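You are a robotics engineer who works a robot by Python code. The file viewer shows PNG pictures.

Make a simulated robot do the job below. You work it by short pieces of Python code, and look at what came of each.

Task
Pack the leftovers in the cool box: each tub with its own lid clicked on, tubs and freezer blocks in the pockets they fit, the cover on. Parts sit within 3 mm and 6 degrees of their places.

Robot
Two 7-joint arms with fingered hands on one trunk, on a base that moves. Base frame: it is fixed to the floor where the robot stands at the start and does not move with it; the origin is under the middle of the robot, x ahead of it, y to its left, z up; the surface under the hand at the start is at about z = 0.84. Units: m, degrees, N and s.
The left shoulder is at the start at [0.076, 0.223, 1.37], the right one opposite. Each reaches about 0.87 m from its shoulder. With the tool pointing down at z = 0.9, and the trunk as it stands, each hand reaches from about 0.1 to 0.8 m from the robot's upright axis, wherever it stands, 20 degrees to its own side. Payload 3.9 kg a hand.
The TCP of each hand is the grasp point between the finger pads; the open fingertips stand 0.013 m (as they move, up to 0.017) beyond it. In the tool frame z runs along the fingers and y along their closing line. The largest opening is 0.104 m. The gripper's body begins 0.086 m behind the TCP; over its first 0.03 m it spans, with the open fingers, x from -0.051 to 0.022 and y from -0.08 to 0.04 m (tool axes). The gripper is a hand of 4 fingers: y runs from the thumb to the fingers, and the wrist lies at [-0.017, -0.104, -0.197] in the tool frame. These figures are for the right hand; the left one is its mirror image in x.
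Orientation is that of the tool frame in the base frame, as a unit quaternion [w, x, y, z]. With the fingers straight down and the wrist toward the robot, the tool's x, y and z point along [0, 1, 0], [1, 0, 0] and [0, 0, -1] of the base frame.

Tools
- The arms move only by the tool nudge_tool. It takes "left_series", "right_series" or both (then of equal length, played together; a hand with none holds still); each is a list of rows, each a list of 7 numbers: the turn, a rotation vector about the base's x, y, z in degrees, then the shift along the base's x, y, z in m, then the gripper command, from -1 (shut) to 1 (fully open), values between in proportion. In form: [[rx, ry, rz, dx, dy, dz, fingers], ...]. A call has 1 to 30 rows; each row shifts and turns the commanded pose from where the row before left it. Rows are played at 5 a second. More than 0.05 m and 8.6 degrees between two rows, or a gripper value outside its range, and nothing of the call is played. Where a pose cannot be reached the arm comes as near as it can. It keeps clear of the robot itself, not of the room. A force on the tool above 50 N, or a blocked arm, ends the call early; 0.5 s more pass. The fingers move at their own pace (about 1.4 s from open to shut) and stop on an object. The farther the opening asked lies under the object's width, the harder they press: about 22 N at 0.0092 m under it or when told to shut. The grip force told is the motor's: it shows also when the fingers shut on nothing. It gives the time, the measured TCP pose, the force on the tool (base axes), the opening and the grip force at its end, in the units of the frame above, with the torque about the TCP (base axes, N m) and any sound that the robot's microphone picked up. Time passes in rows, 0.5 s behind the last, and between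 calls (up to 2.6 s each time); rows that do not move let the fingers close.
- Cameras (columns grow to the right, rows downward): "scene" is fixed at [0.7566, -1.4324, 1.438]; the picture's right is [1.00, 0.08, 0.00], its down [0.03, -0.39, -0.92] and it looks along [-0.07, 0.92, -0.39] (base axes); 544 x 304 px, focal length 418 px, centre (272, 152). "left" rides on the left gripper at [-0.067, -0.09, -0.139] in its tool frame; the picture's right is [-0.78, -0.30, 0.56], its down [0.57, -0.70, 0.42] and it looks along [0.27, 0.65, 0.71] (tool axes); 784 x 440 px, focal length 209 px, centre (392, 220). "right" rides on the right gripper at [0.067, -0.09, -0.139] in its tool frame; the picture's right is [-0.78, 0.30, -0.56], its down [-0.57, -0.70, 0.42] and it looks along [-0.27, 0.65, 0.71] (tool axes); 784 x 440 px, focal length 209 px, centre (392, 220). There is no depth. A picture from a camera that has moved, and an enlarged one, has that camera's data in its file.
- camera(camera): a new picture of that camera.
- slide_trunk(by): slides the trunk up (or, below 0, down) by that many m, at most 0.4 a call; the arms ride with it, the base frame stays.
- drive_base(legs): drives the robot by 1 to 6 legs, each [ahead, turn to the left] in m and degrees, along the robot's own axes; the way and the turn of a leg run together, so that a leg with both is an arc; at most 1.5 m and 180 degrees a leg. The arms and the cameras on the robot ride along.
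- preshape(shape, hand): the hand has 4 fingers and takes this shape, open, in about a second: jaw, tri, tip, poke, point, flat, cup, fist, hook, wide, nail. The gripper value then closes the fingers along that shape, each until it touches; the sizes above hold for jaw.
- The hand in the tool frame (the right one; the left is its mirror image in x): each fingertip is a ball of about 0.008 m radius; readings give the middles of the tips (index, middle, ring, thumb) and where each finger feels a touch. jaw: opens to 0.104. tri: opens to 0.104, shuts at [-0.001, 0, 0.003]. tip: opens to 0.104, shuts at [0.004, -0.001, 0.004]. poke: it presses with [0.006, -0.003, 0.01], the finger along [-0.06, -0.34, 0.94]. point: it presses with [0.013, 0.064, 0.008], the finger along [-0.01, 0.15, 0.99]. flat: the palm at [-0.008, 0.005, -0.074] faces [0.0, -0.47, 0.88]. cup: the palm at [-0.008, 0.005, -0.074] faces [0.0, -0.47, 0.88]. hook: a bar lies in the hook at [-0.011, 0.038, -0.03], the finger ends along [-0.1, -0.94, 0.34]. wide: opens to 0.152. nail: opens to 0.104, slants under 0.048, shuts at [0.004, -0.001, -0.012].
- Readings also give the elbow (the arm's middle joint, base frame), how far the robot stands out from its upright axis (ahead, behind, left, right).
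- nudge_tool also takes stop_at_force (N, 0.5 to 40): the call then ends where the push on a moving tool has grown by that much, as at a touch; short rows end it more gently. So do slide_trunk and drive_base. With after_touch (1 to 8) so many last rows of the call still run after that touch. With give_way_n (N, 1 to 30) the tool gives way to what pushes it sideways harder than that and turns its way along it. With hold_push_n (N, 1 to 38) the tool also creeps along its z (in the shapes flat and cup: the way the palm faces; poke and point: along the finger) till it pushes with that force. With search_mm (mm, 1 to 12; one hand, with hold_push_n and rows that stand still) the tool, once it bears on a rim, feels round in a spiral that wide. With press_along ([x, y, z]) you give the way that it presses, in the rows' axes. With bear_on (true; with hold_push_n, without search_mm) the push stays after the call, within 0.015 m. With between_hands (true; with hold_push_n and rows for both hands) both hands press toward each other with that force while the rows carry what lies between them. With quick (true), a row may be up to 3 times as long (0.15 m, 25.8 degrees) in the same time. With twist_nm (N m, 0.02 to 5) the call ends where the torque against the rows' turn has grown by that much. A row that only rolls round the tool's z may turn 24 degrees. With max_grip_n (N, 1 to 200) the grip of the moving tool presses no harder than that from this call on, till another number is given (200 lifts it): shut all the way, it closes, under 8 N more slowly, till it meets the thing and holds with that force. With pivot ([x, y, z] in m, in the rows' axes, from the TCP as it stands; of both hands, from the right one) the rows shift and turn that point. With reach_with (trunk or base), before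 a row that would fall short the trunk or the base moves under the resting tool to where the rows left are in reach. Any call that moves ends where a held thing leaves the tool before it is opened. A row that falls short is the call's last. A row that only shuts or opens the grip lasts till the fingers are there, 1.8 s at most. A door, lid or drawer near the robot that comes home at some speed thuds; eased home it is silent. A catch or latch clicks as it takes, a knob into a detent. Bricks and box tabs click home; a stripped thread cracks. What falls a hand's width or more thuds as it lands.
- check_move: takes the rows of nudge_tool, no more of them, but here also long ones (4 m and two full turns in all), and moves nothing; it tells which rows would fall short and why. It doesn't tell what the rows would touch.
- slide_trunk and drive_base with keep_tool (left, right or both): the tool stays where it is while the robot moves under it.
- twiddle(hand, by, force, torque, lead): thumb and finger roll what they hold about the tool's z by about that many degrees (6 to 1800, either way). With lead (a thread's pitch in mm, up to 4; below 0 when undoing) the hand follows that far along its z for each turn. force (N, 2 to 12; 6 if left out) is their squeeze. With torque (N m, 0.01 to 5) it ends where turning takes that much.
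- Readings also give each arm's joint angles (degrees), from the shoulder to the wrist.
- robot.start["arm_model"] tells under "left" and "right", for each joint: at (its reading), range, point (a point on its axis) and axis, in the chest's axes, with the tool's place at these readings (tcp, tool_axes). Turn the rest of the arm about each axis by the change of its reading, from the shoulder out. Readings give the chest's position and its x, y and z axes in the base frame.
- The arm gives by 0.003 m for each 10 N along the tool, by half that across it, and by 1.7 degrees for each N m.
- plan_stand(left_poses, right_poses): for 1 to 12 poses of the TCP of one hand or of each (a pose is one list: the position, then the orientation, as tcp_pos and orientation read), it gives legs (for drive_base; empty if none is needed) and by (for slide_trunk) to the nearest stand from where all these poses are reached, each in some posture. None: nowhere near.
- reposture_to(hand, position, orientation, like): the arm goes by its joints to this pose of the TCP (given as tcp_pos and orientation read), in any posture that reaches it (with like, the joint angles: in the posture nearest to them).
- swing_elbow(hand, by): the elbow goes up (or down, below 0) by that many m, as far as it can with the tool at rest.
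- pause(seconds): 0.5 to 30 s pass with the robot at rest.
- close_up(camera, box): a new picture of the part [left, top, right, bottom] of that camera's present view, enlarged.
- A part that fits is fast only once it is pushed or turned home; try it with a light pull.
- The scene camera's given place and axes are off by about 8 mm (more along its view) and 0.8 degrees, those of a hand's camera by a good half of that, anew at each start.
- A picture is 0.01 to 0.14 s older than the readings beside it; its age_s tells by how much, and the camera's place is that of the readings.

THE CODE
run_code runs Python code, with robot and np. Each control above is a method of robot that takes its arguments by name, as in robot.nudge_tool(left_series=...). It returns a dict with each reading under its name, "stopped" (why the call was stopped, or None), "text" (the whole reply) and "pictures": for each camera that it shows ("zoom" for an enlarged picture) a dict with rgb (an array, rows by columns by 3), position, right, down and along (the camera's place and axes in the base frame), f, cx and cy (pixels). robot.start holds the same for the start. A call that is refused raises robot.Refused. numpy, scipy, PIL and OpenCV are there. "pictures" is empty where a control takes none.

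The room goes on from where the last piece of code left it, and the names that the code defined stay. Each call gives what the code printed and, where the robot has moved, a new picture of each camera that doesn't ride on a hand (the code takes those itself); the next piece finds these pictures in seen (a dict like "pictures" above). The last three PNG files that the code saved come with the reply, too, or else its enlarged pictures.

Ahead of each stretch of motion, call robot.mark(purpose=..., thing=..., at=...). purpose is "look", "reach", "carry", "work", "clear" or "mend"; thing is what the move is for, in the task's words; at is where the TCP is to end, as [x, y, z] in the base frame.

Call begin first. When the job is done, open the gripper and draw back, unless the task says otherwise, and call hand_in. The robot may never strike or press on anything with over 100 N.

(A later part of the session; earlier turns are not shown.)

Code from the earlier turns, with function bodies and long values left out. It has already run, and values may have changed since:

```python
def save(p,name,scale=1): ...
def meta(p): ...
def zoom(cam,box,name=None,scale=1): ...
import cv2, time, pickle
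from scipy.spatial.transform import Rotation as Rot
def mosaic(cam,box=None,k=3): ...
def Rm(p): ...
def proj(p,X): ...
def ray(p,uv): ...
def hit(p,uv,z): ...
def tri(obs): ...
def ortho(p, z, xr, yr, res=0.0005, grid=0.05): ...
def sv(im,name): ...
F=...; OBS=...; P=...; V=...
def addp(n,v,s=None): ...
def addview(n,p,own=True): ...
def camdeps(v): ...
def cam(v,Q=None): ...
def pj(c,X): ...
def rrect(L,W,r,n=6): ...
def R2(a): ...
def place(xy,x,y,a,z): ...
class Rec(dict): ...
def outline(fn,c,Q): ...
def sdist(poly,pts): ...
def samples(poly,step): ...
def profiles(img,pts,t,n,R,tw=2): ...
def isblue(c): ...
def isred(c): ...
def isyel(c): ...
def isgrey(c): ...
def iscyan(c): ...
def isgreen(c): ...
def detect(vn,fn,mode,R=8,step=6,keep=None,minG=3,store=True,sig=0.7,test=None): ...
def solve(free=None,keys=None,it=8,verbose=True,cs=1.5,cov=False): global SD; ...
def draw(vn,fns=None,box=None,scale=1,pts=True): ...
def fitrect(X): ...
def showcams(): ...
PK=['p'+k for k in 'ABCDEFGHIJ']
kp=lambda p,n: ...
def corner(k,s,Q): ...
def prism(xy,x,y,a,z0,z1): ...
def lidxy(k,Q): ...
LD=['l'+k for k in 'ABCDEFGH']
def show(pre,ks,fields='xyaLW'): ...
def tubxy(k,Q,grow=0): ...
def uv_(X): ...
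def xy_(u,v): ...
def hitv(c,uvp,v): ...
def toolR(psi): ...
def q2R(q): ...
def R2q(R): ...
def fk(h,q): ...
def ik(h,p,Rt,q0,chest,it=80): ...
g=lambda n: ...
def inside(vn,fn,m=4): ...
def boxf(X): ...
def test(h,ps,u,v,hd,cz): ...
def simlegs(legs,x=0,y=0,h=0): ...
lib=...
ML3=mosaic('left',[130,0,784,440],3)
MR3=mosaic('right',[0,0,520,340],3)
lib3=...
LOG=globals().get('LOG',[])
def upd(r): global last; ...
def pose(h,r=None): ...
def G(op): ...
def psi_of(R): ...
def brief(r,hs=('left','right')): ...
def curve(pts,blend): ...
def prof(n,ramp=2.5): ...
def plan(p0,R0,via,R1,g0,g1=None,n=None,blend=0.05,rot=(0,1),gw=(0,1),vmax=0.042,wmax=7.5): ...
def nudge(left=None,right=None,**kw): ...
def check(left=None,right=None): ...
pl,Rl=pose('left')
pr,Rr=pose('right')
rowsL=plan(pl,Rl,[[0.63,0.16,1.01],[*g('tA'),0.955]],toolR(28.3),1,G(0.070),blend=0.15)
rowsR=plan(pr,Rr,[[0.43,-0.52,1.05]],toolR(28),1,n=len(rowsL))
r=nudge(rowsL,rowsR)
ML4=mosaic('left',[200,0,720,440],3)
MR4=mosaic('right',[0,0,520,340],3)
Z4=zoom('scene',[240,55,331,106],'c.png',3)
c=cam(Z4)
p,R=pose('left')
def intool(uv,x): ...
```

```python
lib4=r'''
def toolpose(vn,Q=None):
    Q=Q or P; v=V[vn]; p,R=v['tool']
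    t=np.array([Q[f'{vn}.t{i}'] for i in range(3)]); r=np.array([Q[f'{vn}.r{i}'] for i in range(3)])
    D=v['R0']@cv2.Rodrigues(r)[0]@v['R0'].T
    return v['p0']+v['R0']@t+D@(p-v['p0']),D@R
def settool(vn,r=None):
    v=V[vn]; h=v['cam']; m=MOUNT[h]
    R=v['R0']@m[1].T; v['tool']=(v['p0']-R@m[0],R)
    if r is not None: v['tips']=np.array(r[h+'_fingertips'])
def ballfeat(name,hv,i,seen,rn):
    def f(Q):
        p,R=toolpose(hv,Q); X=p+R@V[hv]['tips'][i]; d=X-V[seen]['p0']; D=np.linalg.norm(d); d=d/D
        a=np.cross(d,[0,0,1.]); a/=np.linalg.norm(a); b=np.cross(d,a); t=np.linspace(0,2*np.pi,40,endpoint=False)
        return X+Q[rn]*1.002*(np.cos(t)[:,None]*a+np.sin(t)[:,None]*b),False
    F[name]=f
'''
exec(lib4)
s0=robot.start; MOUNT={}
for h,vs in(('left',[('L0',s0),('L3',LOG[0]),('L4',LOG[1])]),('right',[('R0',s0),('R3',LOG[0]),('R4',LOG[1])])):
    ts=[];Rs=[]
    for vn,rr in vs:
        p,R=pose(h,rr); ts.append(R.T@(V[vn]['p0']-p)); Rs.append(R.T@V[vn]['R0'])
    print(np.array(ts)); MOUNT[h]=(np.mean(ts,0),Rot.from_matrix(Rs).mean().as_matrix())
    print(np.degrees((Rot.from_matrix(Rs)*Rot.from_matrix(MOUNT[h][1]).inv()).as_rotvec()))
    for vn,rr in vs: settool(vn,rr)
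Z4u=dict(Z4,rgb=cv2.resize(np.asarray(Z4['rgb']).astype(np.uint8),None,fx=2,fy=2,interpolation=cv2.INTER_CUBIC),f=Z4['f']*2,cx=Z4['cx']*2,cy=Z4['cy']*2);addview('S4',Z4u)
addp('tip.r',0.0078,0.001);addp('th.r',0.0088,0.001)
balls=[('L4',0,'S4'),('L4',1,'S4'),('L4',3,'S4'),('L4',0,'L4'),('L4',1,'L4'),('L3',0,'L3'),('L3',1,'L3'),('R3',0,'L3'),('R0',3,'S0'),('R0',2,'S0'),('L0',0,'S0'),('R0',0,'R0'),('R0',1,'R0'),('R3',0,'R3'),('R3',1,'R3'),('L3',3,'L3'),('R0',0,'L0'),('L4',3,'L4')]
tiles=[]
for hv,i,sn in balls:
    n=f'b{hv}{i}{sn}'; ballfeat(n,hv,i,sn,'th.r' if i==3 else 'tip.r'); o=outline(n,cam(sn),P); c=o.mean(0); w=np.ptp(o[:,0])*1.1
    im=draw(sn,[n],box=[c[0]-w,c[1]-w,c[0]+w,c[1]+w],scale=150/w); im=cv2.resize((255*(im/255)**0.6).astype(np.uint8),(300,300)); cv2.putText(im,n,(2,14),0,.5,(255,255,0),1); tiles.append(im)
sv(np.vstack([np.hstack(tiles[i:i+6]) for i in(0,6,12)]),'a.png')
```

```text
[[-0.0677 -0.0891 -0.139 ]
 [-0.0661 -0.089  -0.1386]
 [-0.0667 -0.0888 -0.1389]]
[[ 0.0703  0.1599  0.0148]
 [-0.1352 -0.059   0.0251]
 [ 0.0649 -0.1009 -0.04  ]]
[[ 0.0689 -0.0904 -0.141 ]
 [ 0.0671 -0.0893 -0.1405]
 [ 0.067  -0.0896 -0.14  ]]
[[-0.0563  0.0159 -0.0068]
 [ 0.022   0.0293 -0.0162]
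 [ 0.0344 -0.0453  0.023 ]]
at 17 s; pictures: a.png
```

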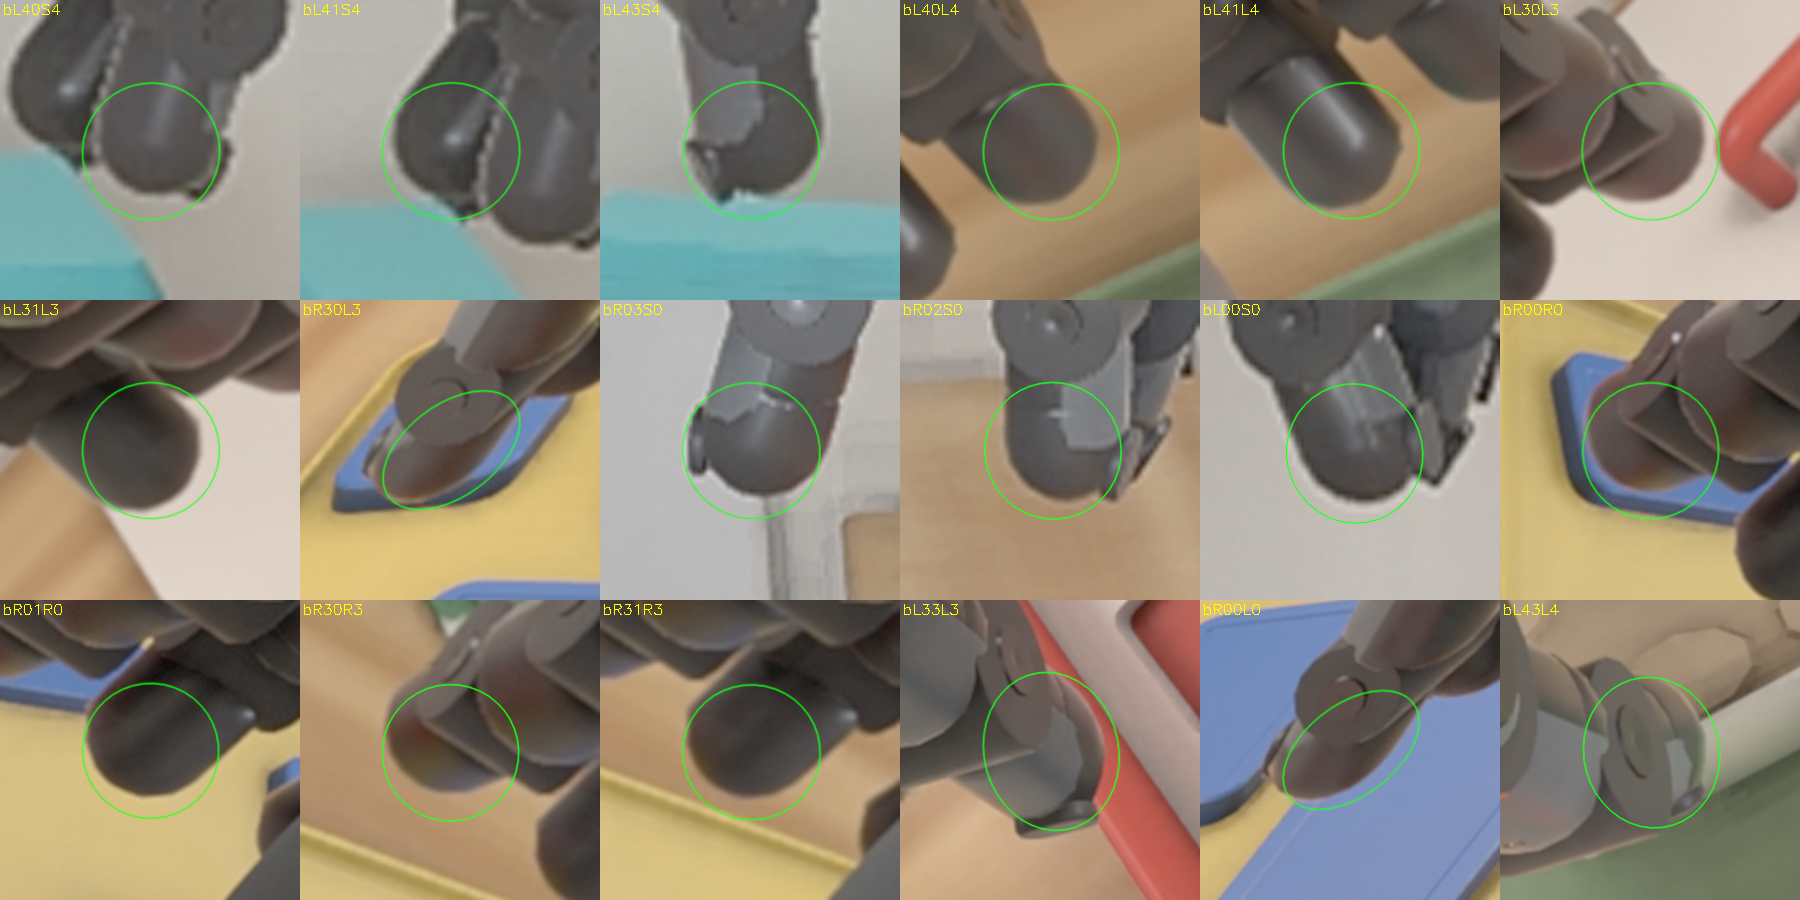

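```python
for k in list(F):
    if k.startswith('bL') or k.startswith('bR'): F.pop(k)
robot.mark(purpose='reach',thing='long tub',at=[*g('tA'),0.886])
r=upd(robot.preshape(shape='tip',hand='left'));brief(r,['left']);print(r['left_fingertips'])
```

```text
left t=17.6 [0.7111 0.3579 0.9527] psi 28.25 tilt [ 0.04 -0.16] F [0.5, 0.0, 0.4] T [0.03, 0.0, 0.01] open 0.102 grip 0.0 elbow uv [0.33  0.187 1.145] q [12.8, 34.9, -8.4, 82.7, 15.0, -60.5, 37.2]
[[-0.0119, 0.0561, 0.0042], [0.011, -0.0032, -0.0406], [0.0304, -0.0073, -0.0535], [-0.0002, -0.0589, 0.0015]]
at 18 s; pictures: scene
```

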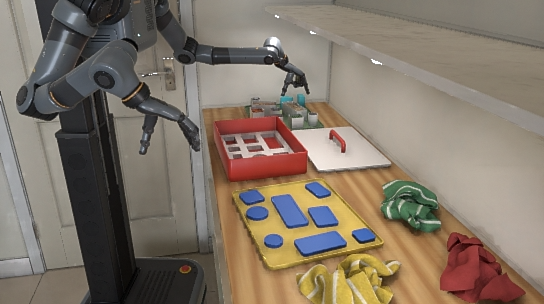

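```python
lib5=r'''
def Rz(a): return cv2.Rodrigues(np.array([0,0,np.radians(a)],float))[0]
def Ry(a): return cv2.Rodrigues(np.array([0,np.radians(a),0],float))[0]
def Rx(a): return cv2.Rodrigues(np.array([np.radians(a),0,0],float))[0]
def gripR(psi,tilt=0,skew=0,lean=0): return Rz(psi)@Rx(lean)@Ry(-tilt)@Rz(skew)@toolR(0)
def tipsW(h,r=None):
    r=r or last; p,R=pose(h,r); return p+np.array(r[h+'_fingertips'])@R.T
'''
exec(lib5)
rim=P['gtray.z']+P['tub.h']-0.0008
R1=gripR(np.degrees(P['tA.a'])-90,10,5)
tgt=np.r_[g('tA'),rim-0.013]-R1@[-0.005,-0.0005,0.0035]
p,R=pose('left')
rows=plan(p,R,[[tgt[0],tgt[1],0.925],tgt],R1,1,G(0.070),n=7,blend=0.02,rot=(0,0.6),gw=(0,0.1))
robot.mark(purpose='reach',thing='long tub',at=tgt.tolist())
r=nudge(rows);print(tgt,r['left_fingertips']);T=tipsW('left');print(T,(T[:,:2]-g('tA'))@R2(P['tA.a']-np.pi/2),T[:,2]-rim)
ML5=mosaic('left',[300,130,620,380],4); sv(ML5['rgb'],'a.png')
Z5=zoom('scene',[240,70,331,121],'c.png',3)
```

```text
left t=19.6 [0.7076 0.3611 0.8879] psi 33.06 tilt [-9.99 -0.59] F [0.4, -0.2, -0.4] T [0.0, 0.01, 0.03] open 0.0696 grip 0.1 elbow uv [0.298 0.161 1.117] q [8.2, 27.0, -8.8, 73.8, -6.3, -42.7, 51.0]
   > left joints allow a turn about the tool's z of: [40.0, -100.0]
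[0.7066 0.3604 0.8855] [[-0.0106, 0.042, 0.0039], [0.0109, -0.0028, -0.0456], [0.0304, -0.0073, -0.0535], [-0.0008, -0.0433, 0.0037]]
[[0.7486 0.3751 0.8915]
 [0.6925 0.3648 0.9322]
 [0.677  0.3781 0.939 ]
 [0.6729 0.3375 0.8768]] [[ 0.0434 -0.0019]
 [-0.0109  0.0156]
 [-0.0183  0.0346]
 [-0.0411  0.0008]] [-0.0036  0.0372  0.044  -0.0183]
at 20 s; pictures: scene, a.png, c.png
```

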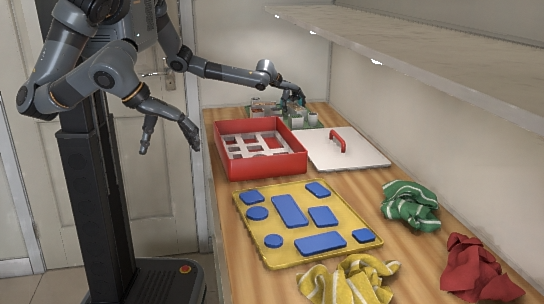

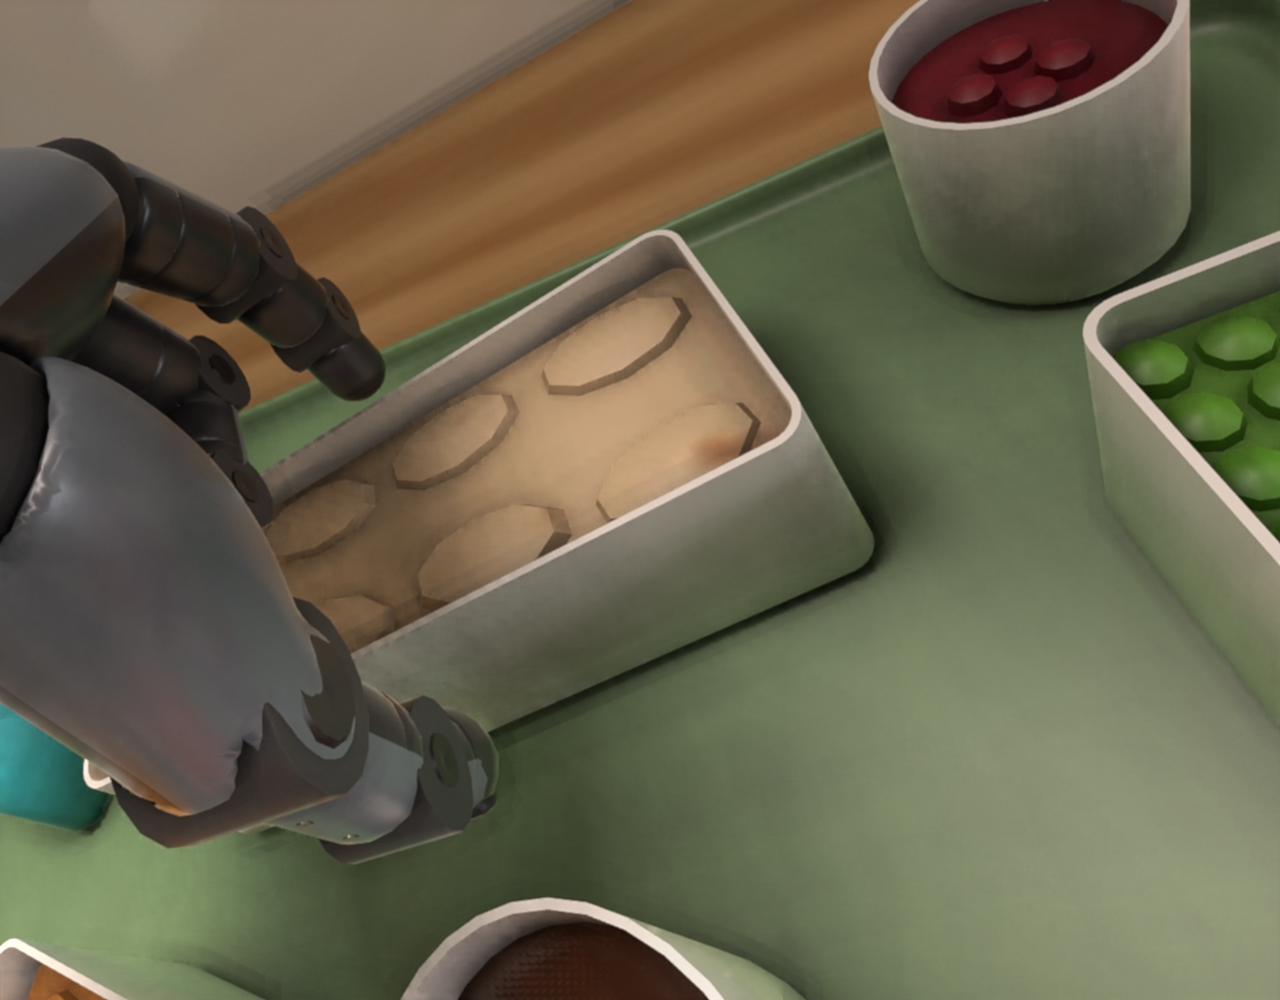

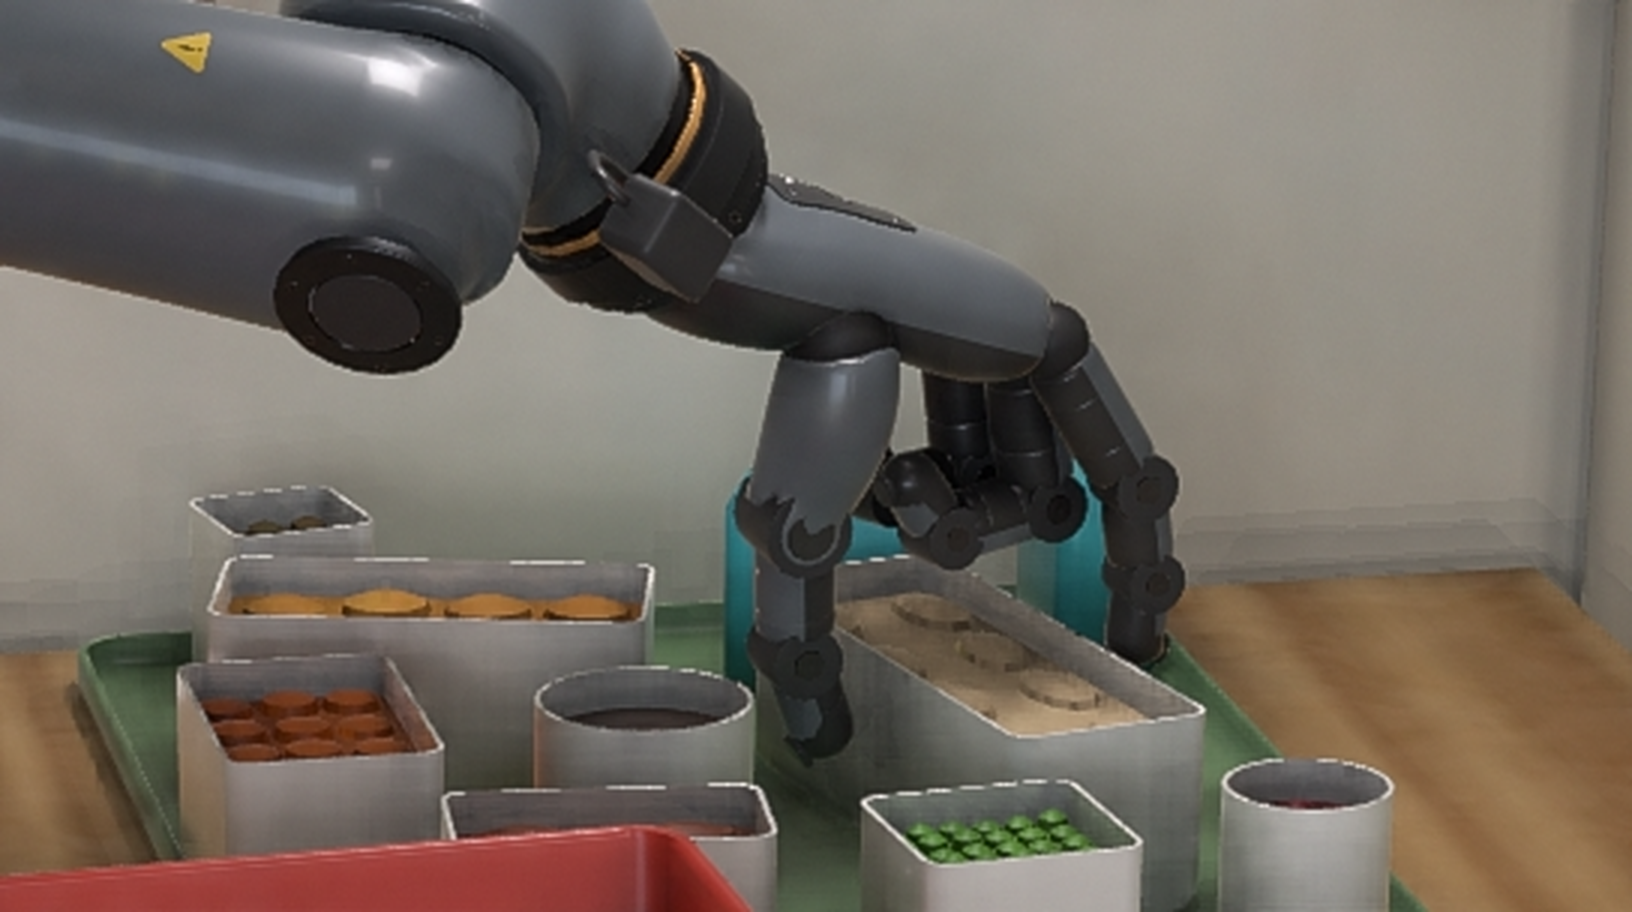

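```python
addview('L5',ML5);settool('L5',r)
for R_ in(10,4):
    for f in('tA','tD','tE','tF'): detect('L5',f,'ridge',R=R_,step=8)
    solve(cs=R_/2.5,verbose=False)
showcams();show('t','A','xya');print({k:round(P[k],4) for k in('ins.z','ytray.z','tub.h','tub.clr')})
for n in('L4','L5'): print(n,np.array([P[f'{n}.t{i}'] for i in range(3)])*1000,np.degrees([P[f'{n}.r{i}'] for i in range(3)]),V[n]['tool'][0],toolpose(n)[0])
rr=robot.camera(camera='left');print(rr['text']);print(meta(rr['pictures']['left']),ML5['position'])
rim=P['gtray.z']+P['tub.h'];p,R=toolpose('L5');T=p+V['L5']['tips']@R.T;print((T[:,:2]-g('tA'))@R2(P['tA.a']-np.pi/2),T[:,2]-rim)
```

```text
scene [-4.7075 -3.1414  8.276 ] [-0.1155 -0.079  -0.1186] sd [1.6 1.3 1.5] [0.02 0.05 0.03]
left [-0.8565 -2.6903  6.9926] [-0.249   0.0034  0.0936] sd [0.9 0.8 1.1] [0.06 0.06 0.06]
right [-1.4877  1.419   0.783 ] [ 0.1095 -0.0044 -0.2377] sd [1.  0.8 1.1] [0.06 0.06 0.06]
tA x=709.5 y=355.8 a=118.3
{'ins.z': np.float64(0.8617), 'ytray.z': np.float64(0.8458), 'tub.h': np.float64(0.0497), 'tub.clr': np.float64(0.0038)}
L4 [-0.3077 -0.0728 -0.2498] [0.0738 0.0054 0.0134] [0.7112 0.358  0.9529] [0.7114 0.3581 0.9534]
L5 [-0.2126 -0.0261  0.2526] [ 0.0305  0.0467 -0.0006] [0.707  0.3611 0.8873] [0.7072 0.3613 0.8873]
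taken
{'position': [0.6488, 0.2456, 1.0095], 'right': [0.2615, -0.7642, -0.5896], 'down': [-0.8257, 0.1394, -0.5467], 'along': [0.5, 0.6298, -0.5945], 'f': 209.1, 'cx': 392.0, 'cy': 220.0, 'age_s': 0.048, 'rgb': (440, 784, 3)} [0.6488 0.2456 1.0095]
[[ 0.0434 -0.0012]
 [-0.0109  0.0165]
 [-0.0183  0.0356]
 [-0.0412  0.0016]] [-0.0047  0.0361  0.0428 -0.0193]
at 20 s; pictures: none, as the robot has not moved
```

```python
d=R2(P['tA.a']-np.pi/2)@[-0.0013,0]
robot.mark(purpose='reach',thing='long tub',at=[0.706,0.3605,0.885])
r=nudge([[0,0,0,d[0],d[1],-0.0025,G(0.064)],[0,0,0,0,0,0,G(0.044)],[0,0,0,0,0,0,G(0.044)]],max_grip_n=20);print(r['left_fingertips'])
ML6=mosaic('left',[300,130,620,380],4);addview('L6',ML6);settool('L6',r); sv(draw('L6',['tA','tD','tE','tF']),'a.png')
```

```text
left t=21.4 [0.7071 0.359  0.8844] psi 33.12 tilt [-9.88 -0.65] F [0.5, -0.3, 1.3] T [0.02, 0.04, -0.01] open 0.0462 grip 8.5 elbow uv [0.299 0.158 1.118] q [8.1, 26.8, -8.8, 73.7, -6.5, -42.6, 51.2]
   > left_mean force: [-0.04, -0.34, -0.15]
   > left_touch: [[-0.0082, 0.025, 0.0041], -, -, [0.0013, -0.028, 0.0039]]
   > right_mean force: [0.13, -0.03, 0.04]
   > left joints allow a turn about the tool's z of: [40.0, -100.0]
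[[-0.0085, 0.0298, 0.0039], [0.0109, -0.0032, -0.0532], [0.03, -0.0074, -0.0619], [0.0013, -0.0336, 0.0034]]
at 21 s; pictures: scene, a.png
```

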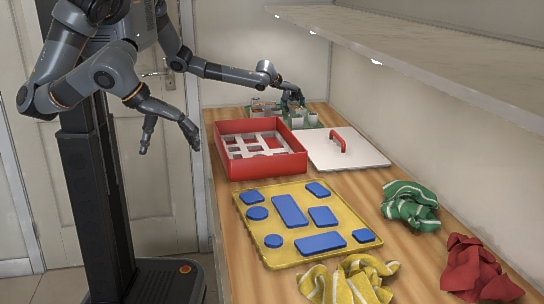

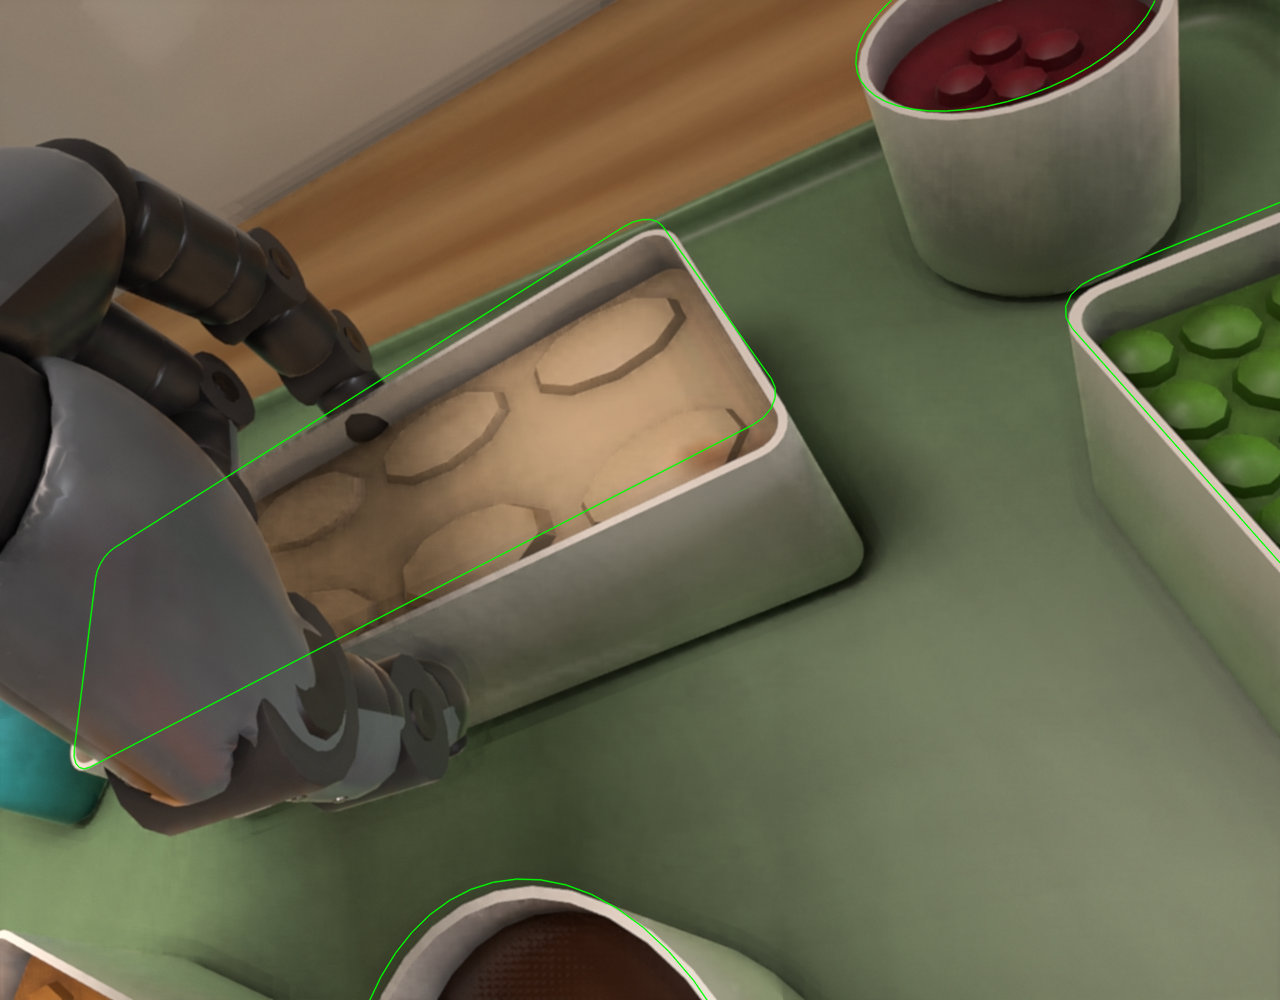

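```python
lib=lib.replace("0,0.0005); addp(f'{n}.r{i}',0,np.radians(0.1))","0,0.0008); addp(f'{n}.r{i}',0,np.radians(0.12))");exec(lib)
addp('tub.c',0.002,0.0015);addp('tub.hc',0.004,0.002)
def tubpts(k,Q):
    t=Q['tub.t']/2
    return np.vstack([place(tubxy(k,Q,t-Q['tub.c']),0,0,0,0),place(tubxy(k,Q,t),0,0,0,Q['tub.hc']),place(tubxy(k,Q,t),0,0,0,Q['tub.h'])])
def W4(X,x,y,a,z): return np.c_[X[:,:2]@R2(a).T+[x,y],X[:,2]+z]
for k in 'ABCDEFGH': F['s'+k]=lambda Q,k=k:(W4(tubpts(k,Q),Q[f't{k}.x'],Q[f't{k}.y'],Q[f't{k}.a'],Q['gtray.z']),True)
for R_ in(8,4):
    for v,fs in(('L5','AF'),('L4','ABDEFG'),('R0','G'),('S0t','DF')):
        for k in fs: detect(v,'s'+k,'greyin' ,R=R_,step=6,minG=4,sig=1.2) if v!='S0t' else None
    solve(free=lambda k:k in('tub.c','tub.hc','tub.t'),cs=R_/2.5)
print({k:round(P[k],4) for k in('tub.c','tub.hc','tub.t')})
sv(draw('L5',['sA','sF'],box=[450,0,1280,760],scale=2),'a.png')
sv(draw('R0',['sG','sD'],box=[0,0,760,340],scale=2.5),'b.png')
```

```text
{'L5': (220, 1.75), 'L4': (551, 0.61), 'R0': (80, 0.24)}
{'L5': (207, 1.35), 'L4': (558, 0.6), 'R0': (76, 0.16)}
{'tub.c': np.float64(0.002), 'tub.hc': np.float64(0.0033), 'tub.t': np.float64(0.0013)}
at 21 s; pictures: a.png, b.png
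```

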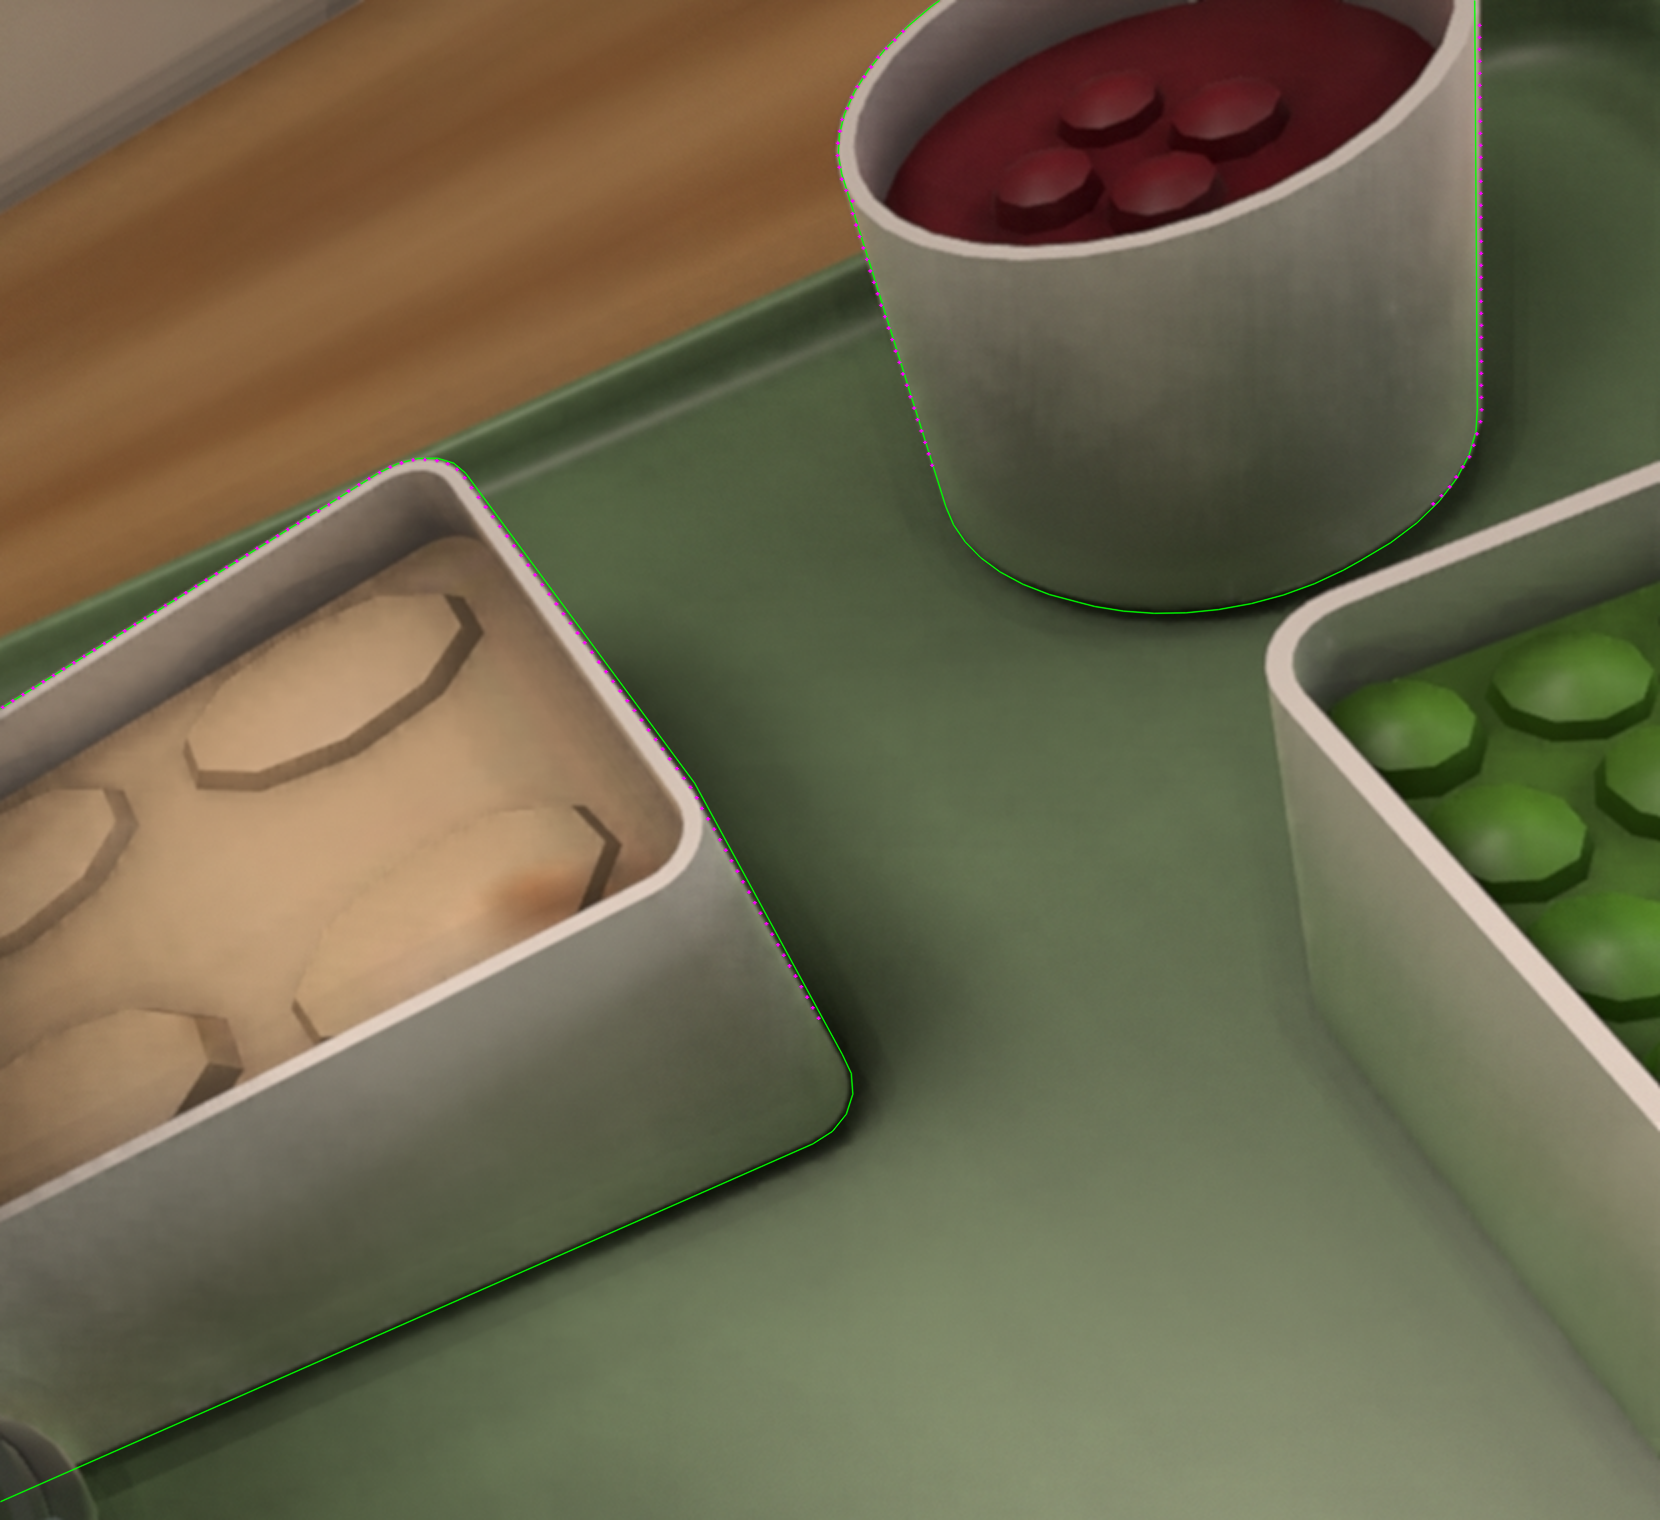

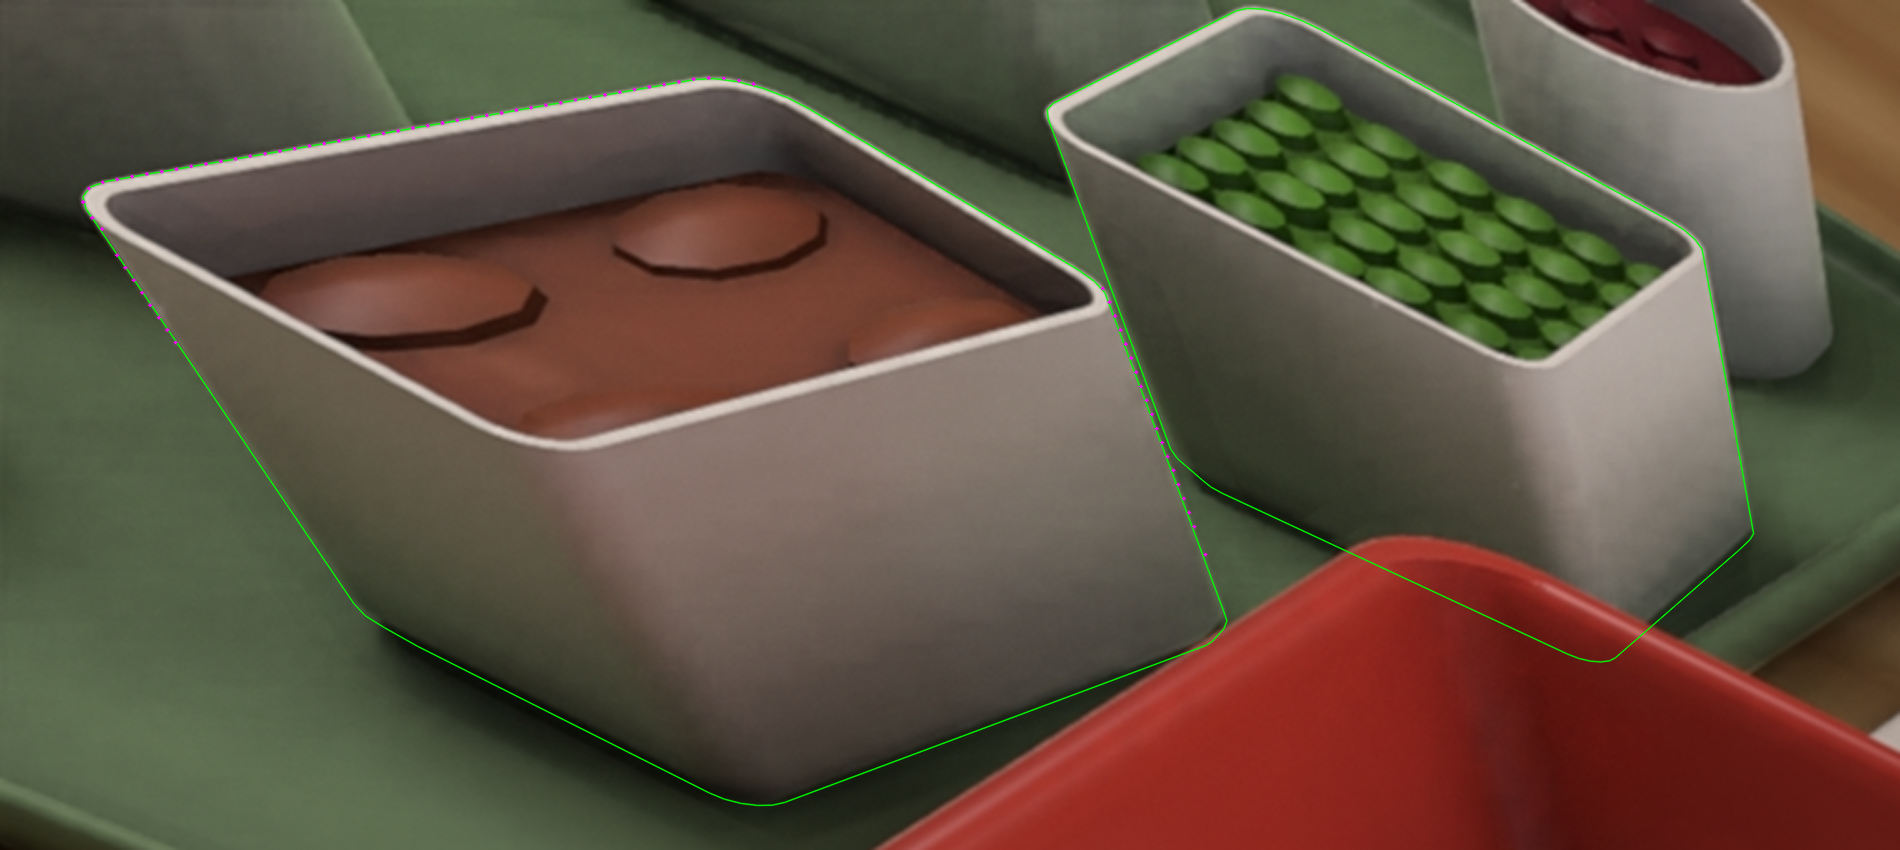

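```python
lib=lib.replace("""    elif mode=='ridge':
""","""    elif mode=='rim':
        w=np.maximum(2*np.abs(sdist(outline(fn+'o',c,P),pts)),3.0); gl=g[...,1:].mean(-1); idx=np.arange(len(s)); sc=np.zeros_like(gl)
        for j in range(len(pts)):
            up=np.interp(idx-w[j],idx,gl[j]); dn=-np.interp(idx+w[j],idx,gl[j]); sc[j]=np.where((up>0.8)&(dn>0.8),up+dn,0)/2
        sc=sc*((pr.max(-1)<pr.min(-1)*1.38)&(pr.min(-1)>85))
    elif mode=='ridge':
""").replace("s,pr=profiles(c['rgb'],pts,t,n,R+6)","s,pr=profiles(c['rgb'],pts,t,n,R+12)");exec(lib)
for k in 'ABCDEFGH':
    F['t'+k+'o']=lambda Q,k=k:(place(tubxy(k,Q,Q['tub.t']/2),Q[f't{k}.x'],Q[f't{k}.y'],Q[f't{k}.a'],Q['gtray.z']+Q[f't{k}.h']),False)
P['tub.t']=0.0015
for kk in list(OBS):
    if kk[1][0]=='s': OBS.pop(kk)
for R_ in(5,3):
    for (v,f) in list(OBS):
        if f[0]=='t' and v!='S0t': detect(v,f,'rim',R=R_,step=7)
    solve(cs=R_/2.5)
for R_ in(5,3):
    for v,fs in(('L5','AF'),('L4','ADF'),('R0','G')):
        for k in fs: detect(v,'s'+k,'any',R=R_,step=6,minG=3,sig=1.2)
    solve(free=lambda k:k in('tub.c','tub.hc','tub.t'),cs=R_/2.5)
print({k:round(P[k],4) for k in('tub.c','tub.hc','tub.t','tub.clr','tub.r','tub.h','ins.z','gtray.z')});showcams();show('p','ABCDEFGHIJ');show('t','ABCDEFGH','xya')
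sv(draw('L5',['sA','sF','tA','tF','tD'],box=[450,0,1280,760],scale=2),'a.png')
```

```text
{'R0': (1725, 0.11), 'L0': (1544, 0.09), 'S0': (1091, 0.15), 'S0t': (779, 0.26), 'L2': (822, 0.17), 'R2': (580, 0.17), 'L3': (1441, 0.11), 'R3': (1071, 0.13), 'L4': (561, 0.08), 'R4': (585, 0.19), 'L5': (288, 0.12)}
{'R0': (1727, 0.1), 'L0': (1544, 0.09), 'S0': (1091, 0.15), 'S0t': (779, 0.26), 'L2': (822, 0.17), 'R2': (580, 0.17), 'L3': (1449, 0.11), 'R3': (1071, 0.13), 'L4': (562, 0.08), 'R4': (585, 0.19), 'L5': (338, 0.11)}
{'L5': (379, 0.32), 'L4': (459, 0.32), 'R0': (175, 0.55)}
{'L5': (377, 0.16), 'L4': (419, 0.22), 'R0': (159, 0.19)}
{'tub.c': np.float64(0.0029), 'tub.hc': np.float64(0.0049), 'tub.t': np.float64(0.0014), 'tub.clr': np.float64(0.0038), 'tub.r': np.float64(0.0055), 'tub.h': np.float64(0.0498), 'ins.z': np.float64(0.8614), 'gtray.z': np.float64(0.8455)}
scene [-4.4304 -2.8431  8.7492] [-0.1139 -0.111  -0.1414] sd [0 0 0] [0. 0. 0.]
left [-0.2984 -2.4833  6.9583] [-0.3334 -0.0466  0.0703] sd [0 0 0] [0. 0. 0.]
right [-1.7188  1.8855  0.8999] [ 0.1378 -0.0209 -0.2642] sd [0 0 0] [0. 0. 0.]
pA x=636.1 y=16.6 L=152.5 W=55.5
pB x=691.6 y=-144.1 L=112.6 W=55.5
pC x=552.3 y=26.8 L=84.7 W=55.6
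pD x=583.2 y=-62.9 L=55.6 W=55.6
pE x=609.0 y=-137.7 L=55.3
pF x=632.5 y=-205.8 L=42.4
pG x=482.2 y=5.9 L=77.6 W=42.6
pH x=510.0 y=-74.5 L=42.6 W=42.6
pI x=534.8 y=-146.4 L=60.7 W=32.7
pJ x=561.5 y=-223.9 L=60.6 W=32.6
tA x=708.6 y=355.6 a=118.3
tB x=570.8 y=389.2 a=1.0
tC x=550.5 y=288.2 a=106.2
tD x=718.9 y=215.0 a=21.4
tE x=630.6 y=301.7 a=0.0
tF x=789.6 y=248.8 a=0.0
tG x=628.6 y=212.7 a=10.1
tH x=524.2 y=456.8 a=27.6
at 21 s; pictures: a.png
```

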